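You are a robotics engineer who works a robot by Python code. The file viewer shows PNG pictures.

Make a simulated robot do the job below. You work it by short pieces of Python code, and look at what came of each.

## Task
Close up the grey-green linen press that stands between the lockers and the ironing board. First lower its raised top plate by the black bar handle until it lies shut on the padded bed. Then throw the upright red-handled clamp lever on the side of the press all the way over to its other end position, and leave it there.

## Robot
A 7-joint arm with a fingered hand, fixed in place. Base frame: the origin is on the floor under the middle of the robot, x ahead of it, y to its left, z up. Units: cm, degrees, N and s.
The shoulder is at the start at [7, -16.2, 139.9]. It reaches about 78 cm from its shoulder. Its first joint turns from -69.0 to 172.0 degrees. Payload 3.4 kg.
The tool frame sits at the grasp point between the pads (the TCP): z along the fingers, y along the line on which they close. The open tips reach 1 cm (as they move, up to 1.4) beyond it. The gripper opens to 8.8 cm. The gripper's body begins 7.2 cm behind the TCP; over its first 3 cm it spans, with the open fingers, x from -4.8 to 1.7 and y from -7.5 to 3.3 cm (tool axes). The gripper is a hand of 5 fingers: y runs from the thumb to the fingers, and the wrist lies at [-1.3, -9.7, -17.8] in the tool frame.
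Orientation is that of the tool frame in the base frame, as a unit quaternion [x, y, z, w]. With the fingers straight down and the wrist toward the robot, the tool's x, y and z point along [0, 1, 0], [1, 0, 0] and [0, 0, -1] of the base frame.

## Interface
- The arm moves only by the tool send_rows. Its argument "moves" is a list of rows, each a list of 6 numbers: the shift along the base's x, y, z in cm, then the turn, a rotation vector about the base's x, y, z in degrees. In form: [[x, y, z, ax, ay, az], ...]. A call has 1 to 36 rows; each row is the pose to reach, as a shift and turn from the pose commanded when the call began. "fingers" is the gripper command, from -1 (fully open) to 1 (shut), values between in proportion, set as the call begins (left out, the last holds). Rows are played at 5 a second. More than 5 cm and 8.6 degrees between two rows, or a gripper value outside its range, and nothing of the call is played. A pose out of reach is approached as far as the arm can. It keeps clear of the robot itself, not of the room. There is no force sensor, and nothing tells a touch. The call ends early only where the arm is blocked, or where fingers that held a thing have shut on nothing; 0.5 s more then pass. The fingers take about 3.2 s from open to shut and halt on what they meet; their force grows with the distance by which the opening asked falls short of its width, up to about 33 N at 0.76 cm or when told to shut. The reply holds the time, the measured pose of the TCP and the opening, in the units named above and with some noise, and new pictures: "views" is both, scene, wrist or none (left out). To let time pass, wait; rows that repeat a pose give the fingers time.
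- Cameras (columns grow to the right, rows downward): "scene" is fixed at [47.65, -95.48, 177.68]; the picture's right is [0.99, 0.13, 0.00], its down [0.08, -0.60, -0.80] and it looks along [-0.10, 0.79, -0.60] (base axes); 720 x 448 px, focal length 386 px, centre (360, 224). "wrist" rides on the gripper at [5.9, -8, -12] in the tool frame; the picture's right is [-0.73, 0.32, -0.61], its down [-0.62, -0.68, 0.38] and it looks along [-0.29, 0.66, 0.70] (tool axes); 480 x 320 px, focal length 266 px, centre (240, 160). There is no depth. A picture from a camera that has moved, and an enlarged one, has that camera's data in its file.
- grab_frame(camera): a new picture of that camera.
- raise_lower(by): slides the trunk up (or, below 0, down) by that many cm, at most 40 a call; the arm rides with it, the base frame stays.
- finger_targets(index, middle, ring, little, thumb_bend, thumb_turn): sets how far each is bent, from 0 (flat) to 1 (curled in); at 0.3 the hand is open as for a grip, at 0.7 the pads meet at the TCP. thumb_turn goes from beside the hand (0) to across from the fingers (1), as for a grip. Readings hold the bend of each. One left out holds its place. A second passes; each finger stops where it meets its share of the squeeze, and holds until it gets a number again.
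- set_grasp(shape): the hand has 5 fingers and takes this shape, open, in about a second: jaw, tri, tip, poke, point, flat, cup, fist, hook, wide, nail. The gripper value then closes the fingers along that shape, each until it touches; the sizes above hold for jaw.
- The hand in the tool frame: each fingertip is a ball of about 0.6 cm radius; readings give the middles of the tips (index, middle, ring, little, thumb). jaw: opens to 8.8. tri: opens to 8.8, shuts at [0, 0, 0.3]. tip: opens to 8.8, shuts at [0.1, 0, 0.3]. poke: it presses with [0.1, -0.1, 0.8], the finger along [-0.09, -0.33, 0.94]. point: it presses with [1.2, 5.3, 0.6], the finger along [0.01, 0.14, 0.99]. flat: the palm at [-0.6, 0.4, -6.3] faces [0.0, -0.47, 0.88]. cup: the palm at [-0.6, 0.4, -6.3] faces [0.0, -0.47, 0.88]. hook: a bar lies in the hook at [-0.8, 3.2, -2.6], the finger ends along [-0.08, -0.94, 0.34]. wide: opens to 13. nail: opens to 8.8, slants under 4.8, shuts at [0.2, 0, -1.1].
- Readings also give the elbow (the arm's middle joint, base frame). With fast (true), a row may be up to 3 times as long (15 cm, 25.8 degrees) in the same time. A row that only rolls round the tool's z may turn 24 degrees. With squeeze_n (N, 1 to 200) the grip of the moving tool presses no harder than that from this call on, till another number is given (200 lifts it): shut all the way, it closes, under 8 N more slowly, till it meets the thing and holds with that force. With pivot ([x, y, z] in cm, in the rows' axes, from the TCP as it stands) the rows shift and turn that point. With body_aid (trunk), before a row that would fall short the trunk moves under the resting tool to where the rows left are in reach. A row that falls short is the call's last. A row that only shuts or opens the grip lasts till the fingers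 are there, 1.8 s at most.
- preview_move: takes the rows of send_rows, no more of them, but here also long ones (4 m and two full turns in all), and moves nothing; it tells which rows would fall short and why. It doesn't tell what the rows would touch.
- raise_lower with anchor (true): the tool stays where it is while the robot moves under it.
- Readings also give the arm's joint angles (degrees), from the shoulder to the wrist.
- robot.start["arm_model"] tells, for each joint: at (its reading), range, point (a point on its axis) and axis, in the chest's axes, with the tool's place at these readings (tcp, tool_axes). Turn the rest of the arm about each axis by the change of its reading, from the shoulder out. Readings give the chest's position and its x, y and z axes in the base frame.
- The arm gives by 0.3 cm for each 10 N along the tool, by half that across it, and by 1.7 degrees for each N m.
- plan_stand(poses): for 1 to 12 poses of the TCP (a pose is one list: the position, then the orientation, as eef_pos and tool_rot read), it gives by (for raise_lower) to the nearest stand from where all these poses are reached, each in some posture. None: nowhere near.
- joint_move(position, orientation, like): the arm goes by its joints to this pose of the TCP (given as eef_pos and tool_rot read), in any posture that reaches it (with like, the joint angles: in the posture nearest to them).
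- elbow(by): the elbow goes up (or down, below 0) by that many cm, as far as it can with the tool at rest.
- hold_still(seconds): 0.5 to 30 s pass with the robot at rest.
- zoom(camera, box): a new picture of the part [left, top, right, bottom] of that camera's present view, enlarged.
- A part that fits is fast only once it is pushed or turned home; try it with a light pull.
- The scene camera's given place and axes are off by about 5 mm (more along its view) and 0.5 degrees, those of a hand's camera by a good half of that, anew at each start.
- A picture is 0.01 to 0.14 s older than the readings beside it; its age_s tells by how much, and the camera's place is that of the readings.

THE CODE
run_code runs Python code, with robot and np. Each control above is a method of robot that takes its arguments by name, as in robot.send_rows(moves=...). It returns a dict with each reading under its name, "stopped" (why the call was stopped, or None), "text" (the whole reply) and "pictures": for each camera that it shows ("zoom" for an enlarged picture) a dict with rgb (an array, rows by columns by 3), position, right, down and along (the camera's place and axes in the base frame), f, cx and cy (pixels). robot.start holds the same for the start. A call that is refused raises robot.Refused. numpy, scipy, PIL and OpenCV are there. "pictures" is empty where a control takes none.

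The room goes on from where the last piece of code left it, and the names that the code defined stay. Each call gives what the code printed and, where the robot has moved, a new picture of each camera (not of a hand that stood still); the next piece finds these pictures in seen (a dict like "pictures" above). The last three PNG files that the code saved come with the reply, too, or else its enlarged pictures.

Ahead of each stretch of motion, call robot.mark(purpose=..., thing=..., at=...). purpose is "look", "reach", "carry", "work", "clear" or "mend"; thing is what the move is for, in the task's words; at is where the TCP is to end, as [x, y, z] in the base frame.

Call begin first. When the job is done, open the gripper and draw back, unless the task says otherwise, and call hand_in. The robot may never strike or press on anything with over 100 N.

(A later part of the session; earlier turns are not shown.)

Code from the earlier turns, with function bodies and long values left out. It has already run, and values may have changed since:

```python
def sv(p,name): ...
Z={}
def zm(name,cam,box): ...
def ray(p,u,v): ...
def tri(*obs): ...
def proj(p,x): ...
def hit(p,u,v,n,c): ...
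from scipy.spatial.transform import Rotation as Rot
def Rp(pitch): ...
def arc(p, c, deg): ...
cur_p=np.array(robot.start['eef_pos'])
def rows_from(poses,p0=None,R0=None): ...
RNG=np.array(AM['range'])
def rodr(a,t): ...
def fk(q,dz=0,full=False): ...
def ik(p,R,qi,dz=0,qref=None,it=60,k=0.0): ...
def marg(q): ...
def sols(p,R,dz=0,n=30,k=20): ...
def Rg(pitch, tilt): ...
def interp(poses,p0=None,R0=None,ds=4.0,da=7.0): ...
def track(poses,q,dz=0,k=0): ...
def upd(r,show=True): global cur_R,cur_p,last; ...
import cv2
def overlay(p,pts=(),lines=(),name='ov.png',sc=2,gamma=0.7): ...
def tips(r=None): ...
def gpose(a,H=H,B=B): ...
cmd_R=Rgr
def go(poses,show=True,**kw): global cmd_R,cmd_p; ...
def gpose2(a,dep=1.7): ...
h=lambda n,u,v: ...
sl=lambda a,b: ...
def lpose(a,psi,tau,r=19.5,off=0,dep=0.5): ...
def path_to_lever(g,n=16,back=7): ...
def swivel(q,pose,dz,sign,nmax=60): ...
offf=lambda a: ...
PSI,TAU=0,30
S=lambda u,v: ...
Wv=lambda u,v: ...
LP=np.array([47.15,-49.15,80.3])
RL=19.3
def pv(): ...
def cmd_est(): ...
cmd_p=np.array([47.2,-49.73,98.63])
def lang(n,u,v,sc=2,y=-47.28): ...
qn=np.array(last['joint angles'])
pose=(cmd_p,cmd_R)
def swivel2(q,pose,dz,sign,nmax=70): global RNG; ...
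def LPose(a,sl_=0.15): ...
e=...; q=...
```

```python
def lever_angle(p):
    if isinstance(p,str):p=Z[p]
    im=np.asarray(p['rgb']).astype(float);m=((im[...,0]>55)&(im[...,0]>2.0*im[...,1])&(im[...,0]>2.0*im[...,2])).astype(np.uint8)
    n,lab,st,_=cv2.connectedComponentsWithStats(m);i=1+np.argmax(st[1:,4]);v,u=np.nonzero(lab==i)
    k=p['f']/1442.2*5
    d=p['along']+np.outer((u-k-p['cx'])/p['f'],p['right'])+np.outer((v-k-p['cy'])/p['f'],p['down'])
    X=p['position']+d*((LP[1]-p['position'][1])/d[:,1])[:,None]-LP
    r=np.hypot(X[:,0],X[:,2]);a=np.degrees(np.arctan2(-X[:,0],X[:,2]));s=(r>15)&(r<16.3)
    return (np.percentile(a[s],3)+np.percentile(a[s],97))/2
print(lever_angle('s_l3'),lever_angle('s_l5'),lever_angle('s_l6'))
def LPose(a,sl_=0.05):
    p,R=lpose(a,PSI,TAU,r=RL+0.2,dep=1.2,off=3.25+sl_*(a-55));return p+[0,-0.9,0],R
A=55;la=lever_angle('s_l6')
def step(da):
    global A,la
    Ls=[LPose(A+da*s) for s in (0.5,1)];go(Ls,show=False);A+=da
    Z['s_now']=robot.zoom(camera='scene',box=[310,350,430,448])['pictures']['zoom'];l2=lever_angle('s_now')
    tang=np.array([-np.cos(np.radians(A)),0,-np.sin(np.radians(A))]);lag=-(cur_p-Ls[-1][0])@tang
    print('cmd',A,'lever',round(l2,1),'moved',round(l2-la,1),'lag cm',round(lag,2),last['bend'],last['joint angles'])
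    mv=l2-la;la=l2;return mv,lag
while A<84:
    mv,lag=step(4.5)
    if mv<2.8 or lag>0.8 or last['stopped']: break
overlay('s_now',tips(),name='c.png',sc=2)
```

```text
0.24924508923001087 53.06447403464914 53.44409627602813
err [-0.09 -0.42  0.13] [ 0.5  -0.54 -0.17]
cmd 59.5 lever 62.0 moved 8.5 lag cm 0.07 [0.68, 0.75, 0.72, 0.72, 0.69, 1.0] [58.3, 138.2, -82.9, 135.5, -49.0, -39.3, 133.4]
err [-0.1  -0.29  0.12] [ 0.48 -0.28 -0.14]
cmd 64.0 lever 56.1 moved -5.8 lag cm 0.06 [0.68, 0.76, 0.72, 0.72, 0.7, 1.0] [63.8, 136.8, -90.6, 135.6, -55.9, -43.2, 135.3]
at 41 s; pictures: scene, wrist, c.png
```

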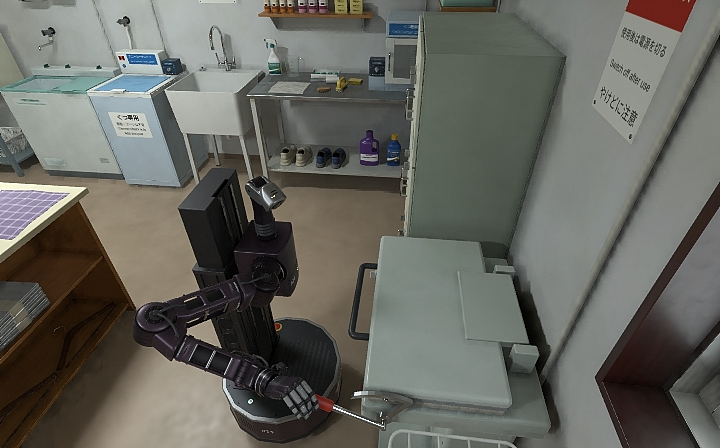

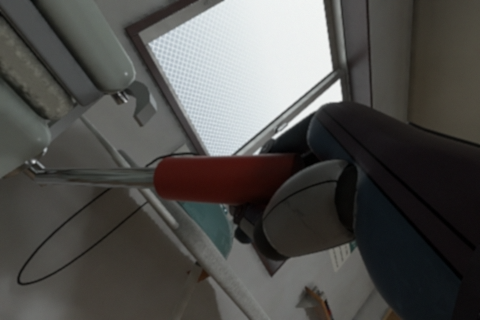

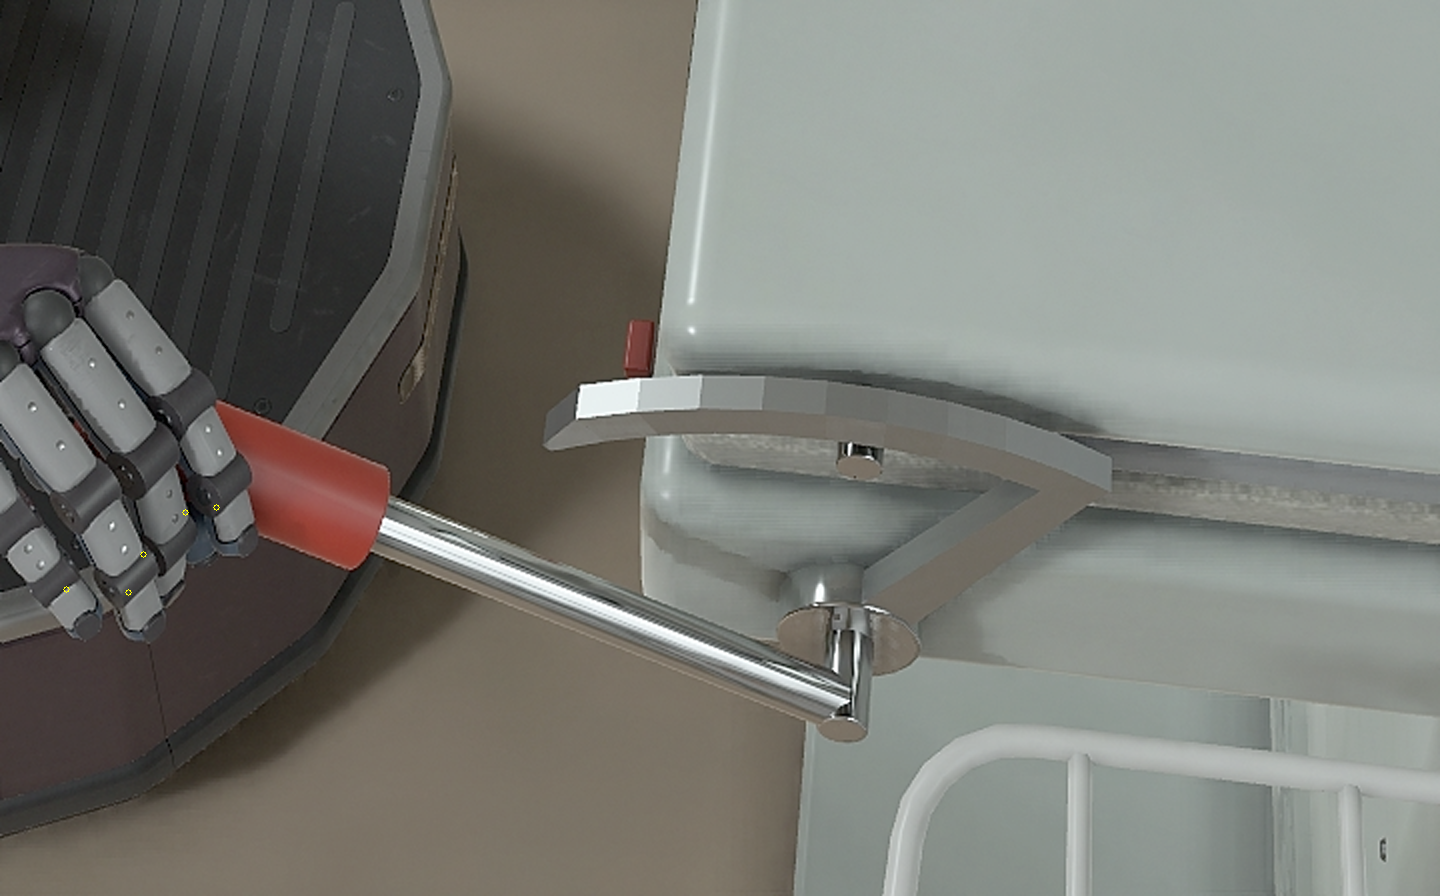

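```python
def lever_angle(p):
    if isinstance(p,str):p=Z[p]
    im=np.asarray(p['rgb']).astype(float);m=((im[...,0]>55)&(im[...,0]>1.7*im[...,1])&(im[...,0]>1.7*im[...,2])).astype(np.uint8)
    m=cv2.morphologyEx(m,cv2.MORPH_OPEN,np.ones((3,3),np.uint8));v,u=np.nonzero(m)
    k=p['f']/1442.2*5
    d=p['along']+np.outer((u-k-p['cx'])/p['f'],p['right'])+np.outer((v-k-p['cy'])/p['f'],p['down'])
    X=p['position']+d*((LP[1]-p['position'][1])/d[:,1])[:,None]-LP
    r=np.hypot(X[:,0],X[:,2]);a=np.degrees(np.arctan2(-X[:,0],X[:,2]));s=(r>15)&(r<16.3)&(a>35)
    return (np.percentile(a[s],1)+np.percentile(a[s],99))/2
la=lever_angle('s_now');print(lever_angle('s_l6'),la,lang('s_now',1110,490),lang('s_now',545,447))
assert 59<la<65
while A<86:
    mv,lag=step(5)
    if mv<3.2 or lag>0.7 or last['stopped']: break
overlay('s_now',tips(),name='c.png',sc=2)
```

```text
53.50646326998866 62.051661612896524 (np.float64(55.858603761007956), np.float64(11.388047453411325)) (np.float64(135.63817803842792), np.float64(11.601933357920517))
err [-0.16 -0.43  0.26] [ 0.34 -0.78 -0.2 ]
cmd 69.0 lever 67.1 moved 5.0 lag cm 0.19 [0.68, 0.76, 0.72, 0.72, 0.7, 1.0] [69.6, 135.0, -99.6, 134.7, -64.4, -48.8, 138.1]
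err [-0.26 -0.45  0.12] [ 0.41 -0.58 -0.13]
cmd 74.0 lever 72.5 moved 5.4 lag cm 0.05 [0.69, 0.76, 0.72, 0.72, 0.69, 1.0] [74.1, 133.1, -108.2, 132.8, -72.1, -54.8, 141.6]
err [-0.23 -0.49  0.24] [ 0.33 -0.54  0.14]
cmd 79.0 lever 77.1 moved 4.6 lag cm 0.19 [0.69, 0.76, 0.72, 0.72, 0.71, 1.0] [78.1, 130.4, -116.0, 130.0, -78.0, -61.7, 144.2]
err [-0.15 -0.43  0.39] [ 0.51 -0.75 -0.19]
cmd 84.0 lever 81.3 moved 4.2 lag cm 0.38 [0.68, 0.76, 0.72, 0.72, 0.71, 1.0] [83.1, 128.1, -123.2, 127.3, -82.1, -67.7, 146.0]
STOPPED stopped in row 2: the arm was blocked; the commanded pose is now the measured one
err [ 0.01 -0.59  2.1 ] [1.29 1.07 0.08]
cmd 89.0 lever 81.3 moved 0.0 lag cm 2.1 [0.67, 0.75, 0.72, 0.72, 0.74, 1.0] [88.6, 128.3, -126.6, 125.6, -83.9, -67.8, 147.6]
at 46 s; pictures: scene, wrist, c.png
```

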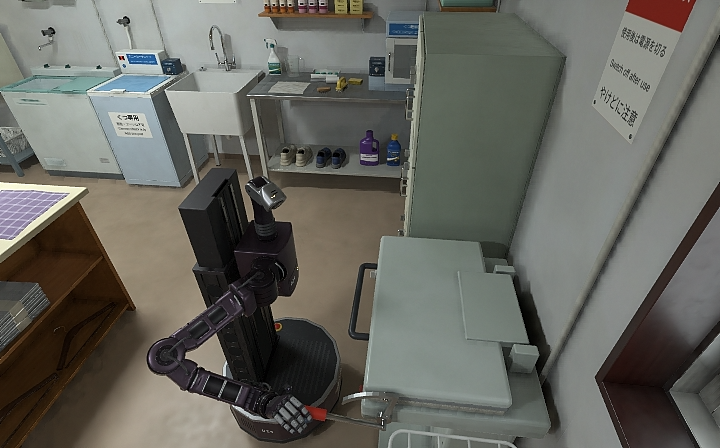

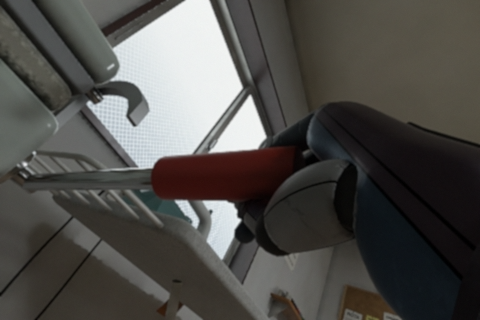

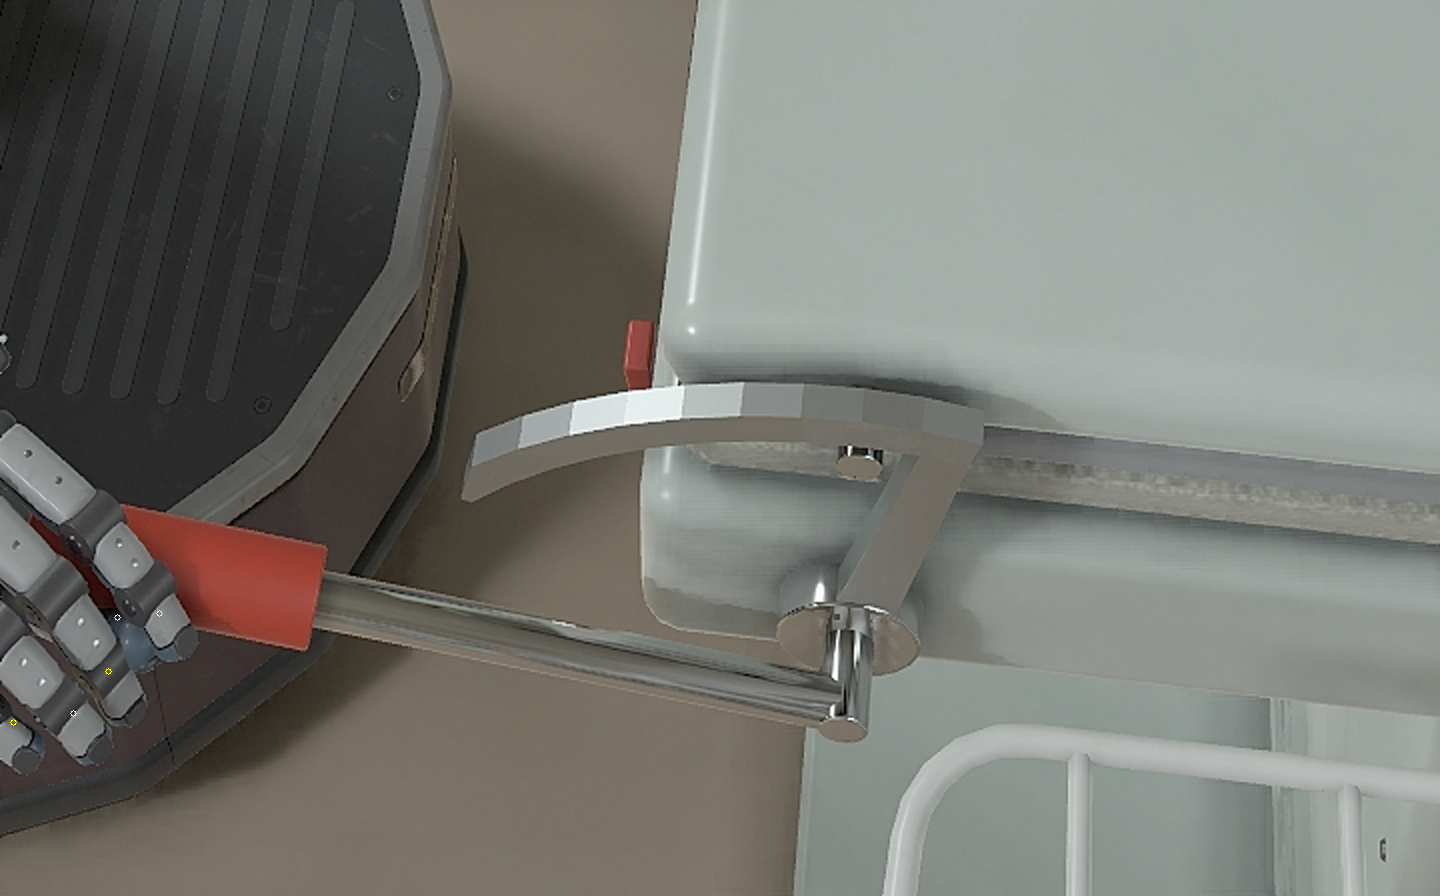

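```python
print(last['text']);cmd_p=cmd_est();print(cmd_p)
rad=np.array([-np.sin(np.radians(81)),0,np.cos(np.radians(81))])
p0=cmd_p.copy();R0=cmd_R
out=[]
for s in (0.1,0.25,0.45,0.65,0.82,0.94,1):
    up=max(0,(s-0.45)/0.55)
    out.append((p0+rad*12*s+np.array([0,0,4.0])*up**1.5,Rot.from_rotvec([0,np.radians(10*up),0])*R0))
t=robot.preview_move(moves=rows_from(out,cmd_p,cmd_R))['text'];print(t)
assert t.startswith('every')
robot.mark(purpose='clear',thing='red-handled clamp lever',at=[float(v) for v in out[-1][0]])
go([(p0,R0)],fingers=-1,show=False);print(last['finger_gap'],last['fingertips'])
assert last['finger_gap']>3.5
go(out,fingers=-1)
zm('s_end','scene',[310,350,430,448]);print(lever_angle('s_end'));overlay('s_end',name='c.png',sc=2)
zm('s_end2','scene',[300,220,570,448])
```

```text
clock: 45.7
eef_pos: [28.7, -51.24, 82.63]
tool_rot: [0.639, 0.387, 0.32, 0.582]
finger_gap: 0.15
shape: jaw
bend: [0.67, 0.75, 0.72, 0.72, 0.74, 1.0]
fingertips: [[0.6, 0.97, 0.25], [-0.77, -0.77, -0.23], [-2.34, -0.15, 0.0], [-3.53, -0.02, -1.0], [-0.09, 0.73, -0.59]]
joint angles: [88.6, 128.3, -126.6, 125.6, -83.9, -67.8, 147.6]
elbow: [-10.45, -41.61, 89.43]
joints allow a turn about the tool's z of: [70.0, -200.0]
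trunk travel left (down, up): [-39.4, 54.6]
chest position: [-0.16, -0.09, 90.54]
chest axes: [[1.0, 0.0003, 0.0019], [-0.0003, 1.0, 0.0022], [-0.0019, -0.0022, 1.0]]
stopped in row 2: the arm was blocked; the commanded pose is now the measured one
[ 28.8  -51.25  82.22]
every row is in reach
fingertips at the last pose, as now bent (base frame): [[17.7, -50.9, 88.9], [16.1, -51.8, 87.5], [15.8, -53.3, 88.2], [14.3, -53.8, 88.9], [16.7, -51.0, 88.9]]
err [ 0.04  0.04 -0.02] [-0.74 -0.22 -0.36]
8.8 [[0.47, 4.99, 0.23], [-0.91, 5.01, 0.21], [-2.29, 5.05, -0.09], [-3.61, 4.86, -1.59], [0.01, -5.11, 0.18]]
clock: 50.7
eef_pos: [17.0, -51.22, 88.24]
tool_rot: [0.66, 0.436, 0.262, 0.552]
finger_gap: 8.8
shape: jaw
bend: [0.3, 0.3, 0.3, 0.3, 0.3, 0.97]
fingertips: [[0.47, 4.99, 0.23], [-0.91, 5.01, 0.21], [-2.29, 5.05, -0.09], [-3.61, 4.86, -1.59], [0.01, -5.11, 0.18]]
joint angles: [48.6, 147.0, -115.8, 131.4, -89.3, -80.8, 170.1]
elbow: [-12.31, -35.16, 105.65]
joints allow a turn about the tool's z of: [0.0, -10.0]
trunk travel left (down, up): [-39.4, 54.6]
chest position: [-0.16, -0.21, 90.68]
chest axes: [[1.0, 0.0, 0.0012], [0.0, 1.0, 0.0022], [-0.0012, -0.0022, 1.0]]
err [0.05 0.03 0.14] [-0.78 -0.36 -0.04]
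s_end (448, 720, 3) 1766.0 314.3 -576.0
81.32966547197702
s_end2 (448, 720, 3) 759.1 212.6 7.9
at 51 s; pictures: scene, wrist, s_end.png, c.png, s_end2.png
```

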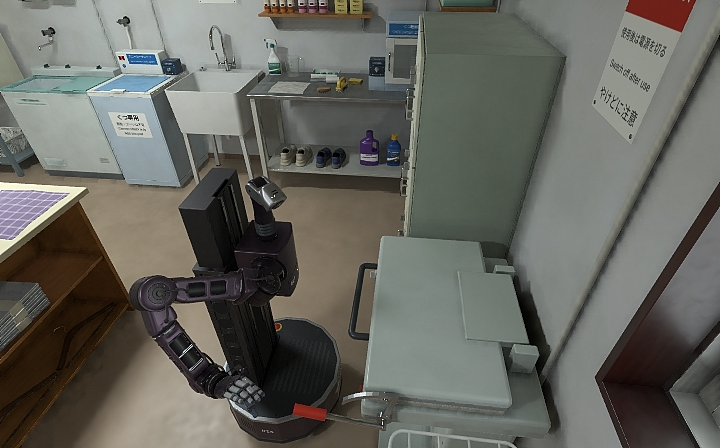

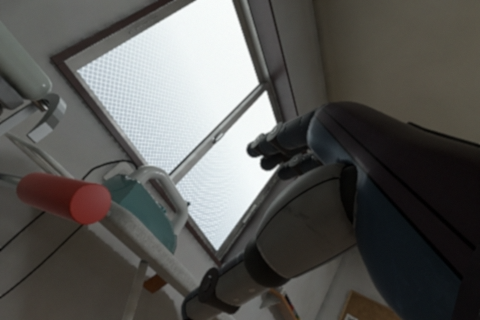

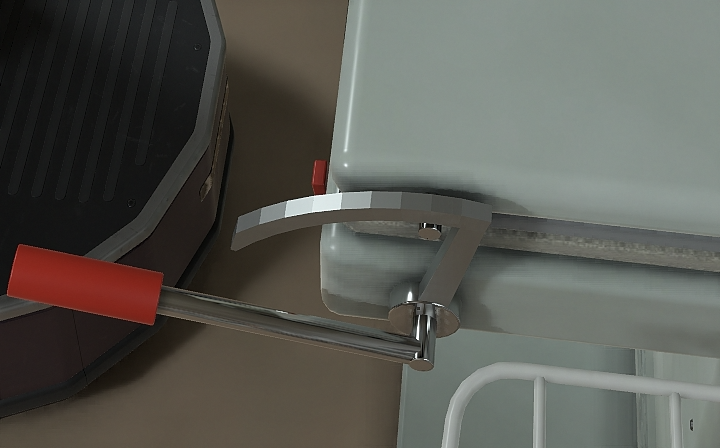

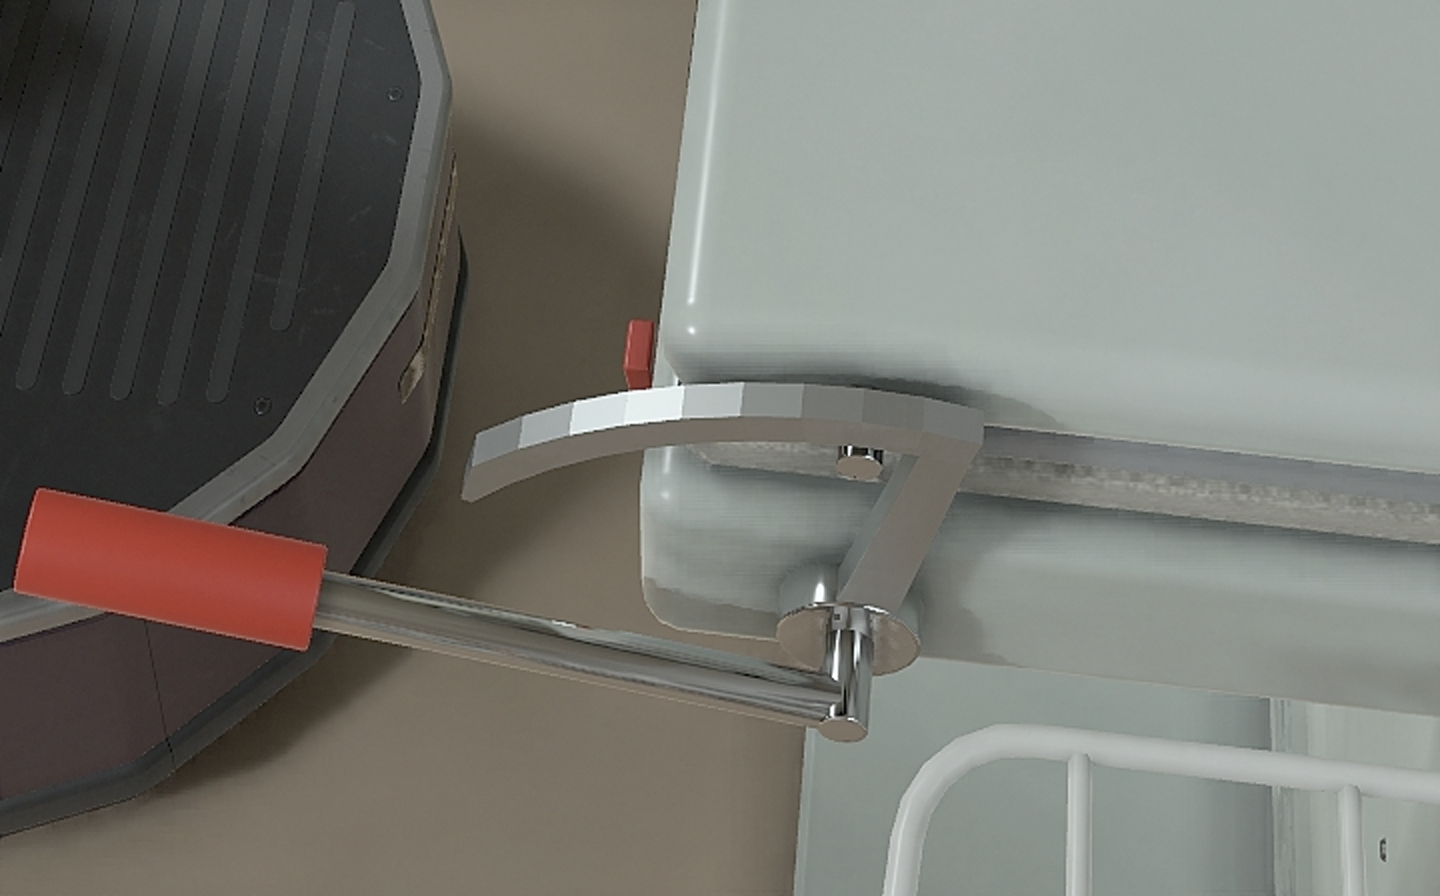

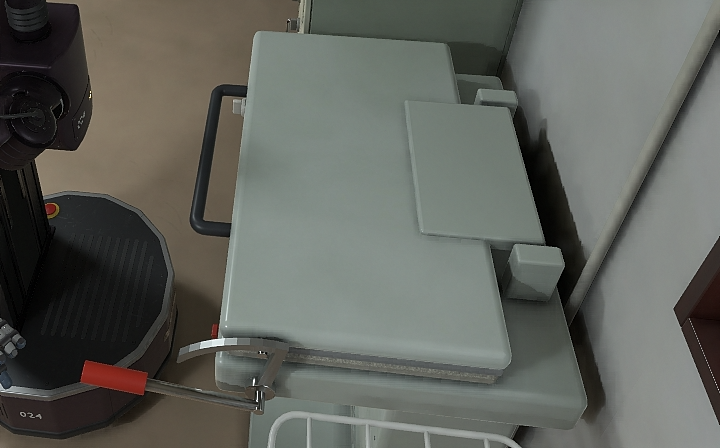

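Request:
hand_in()

```text
Handed in.
```

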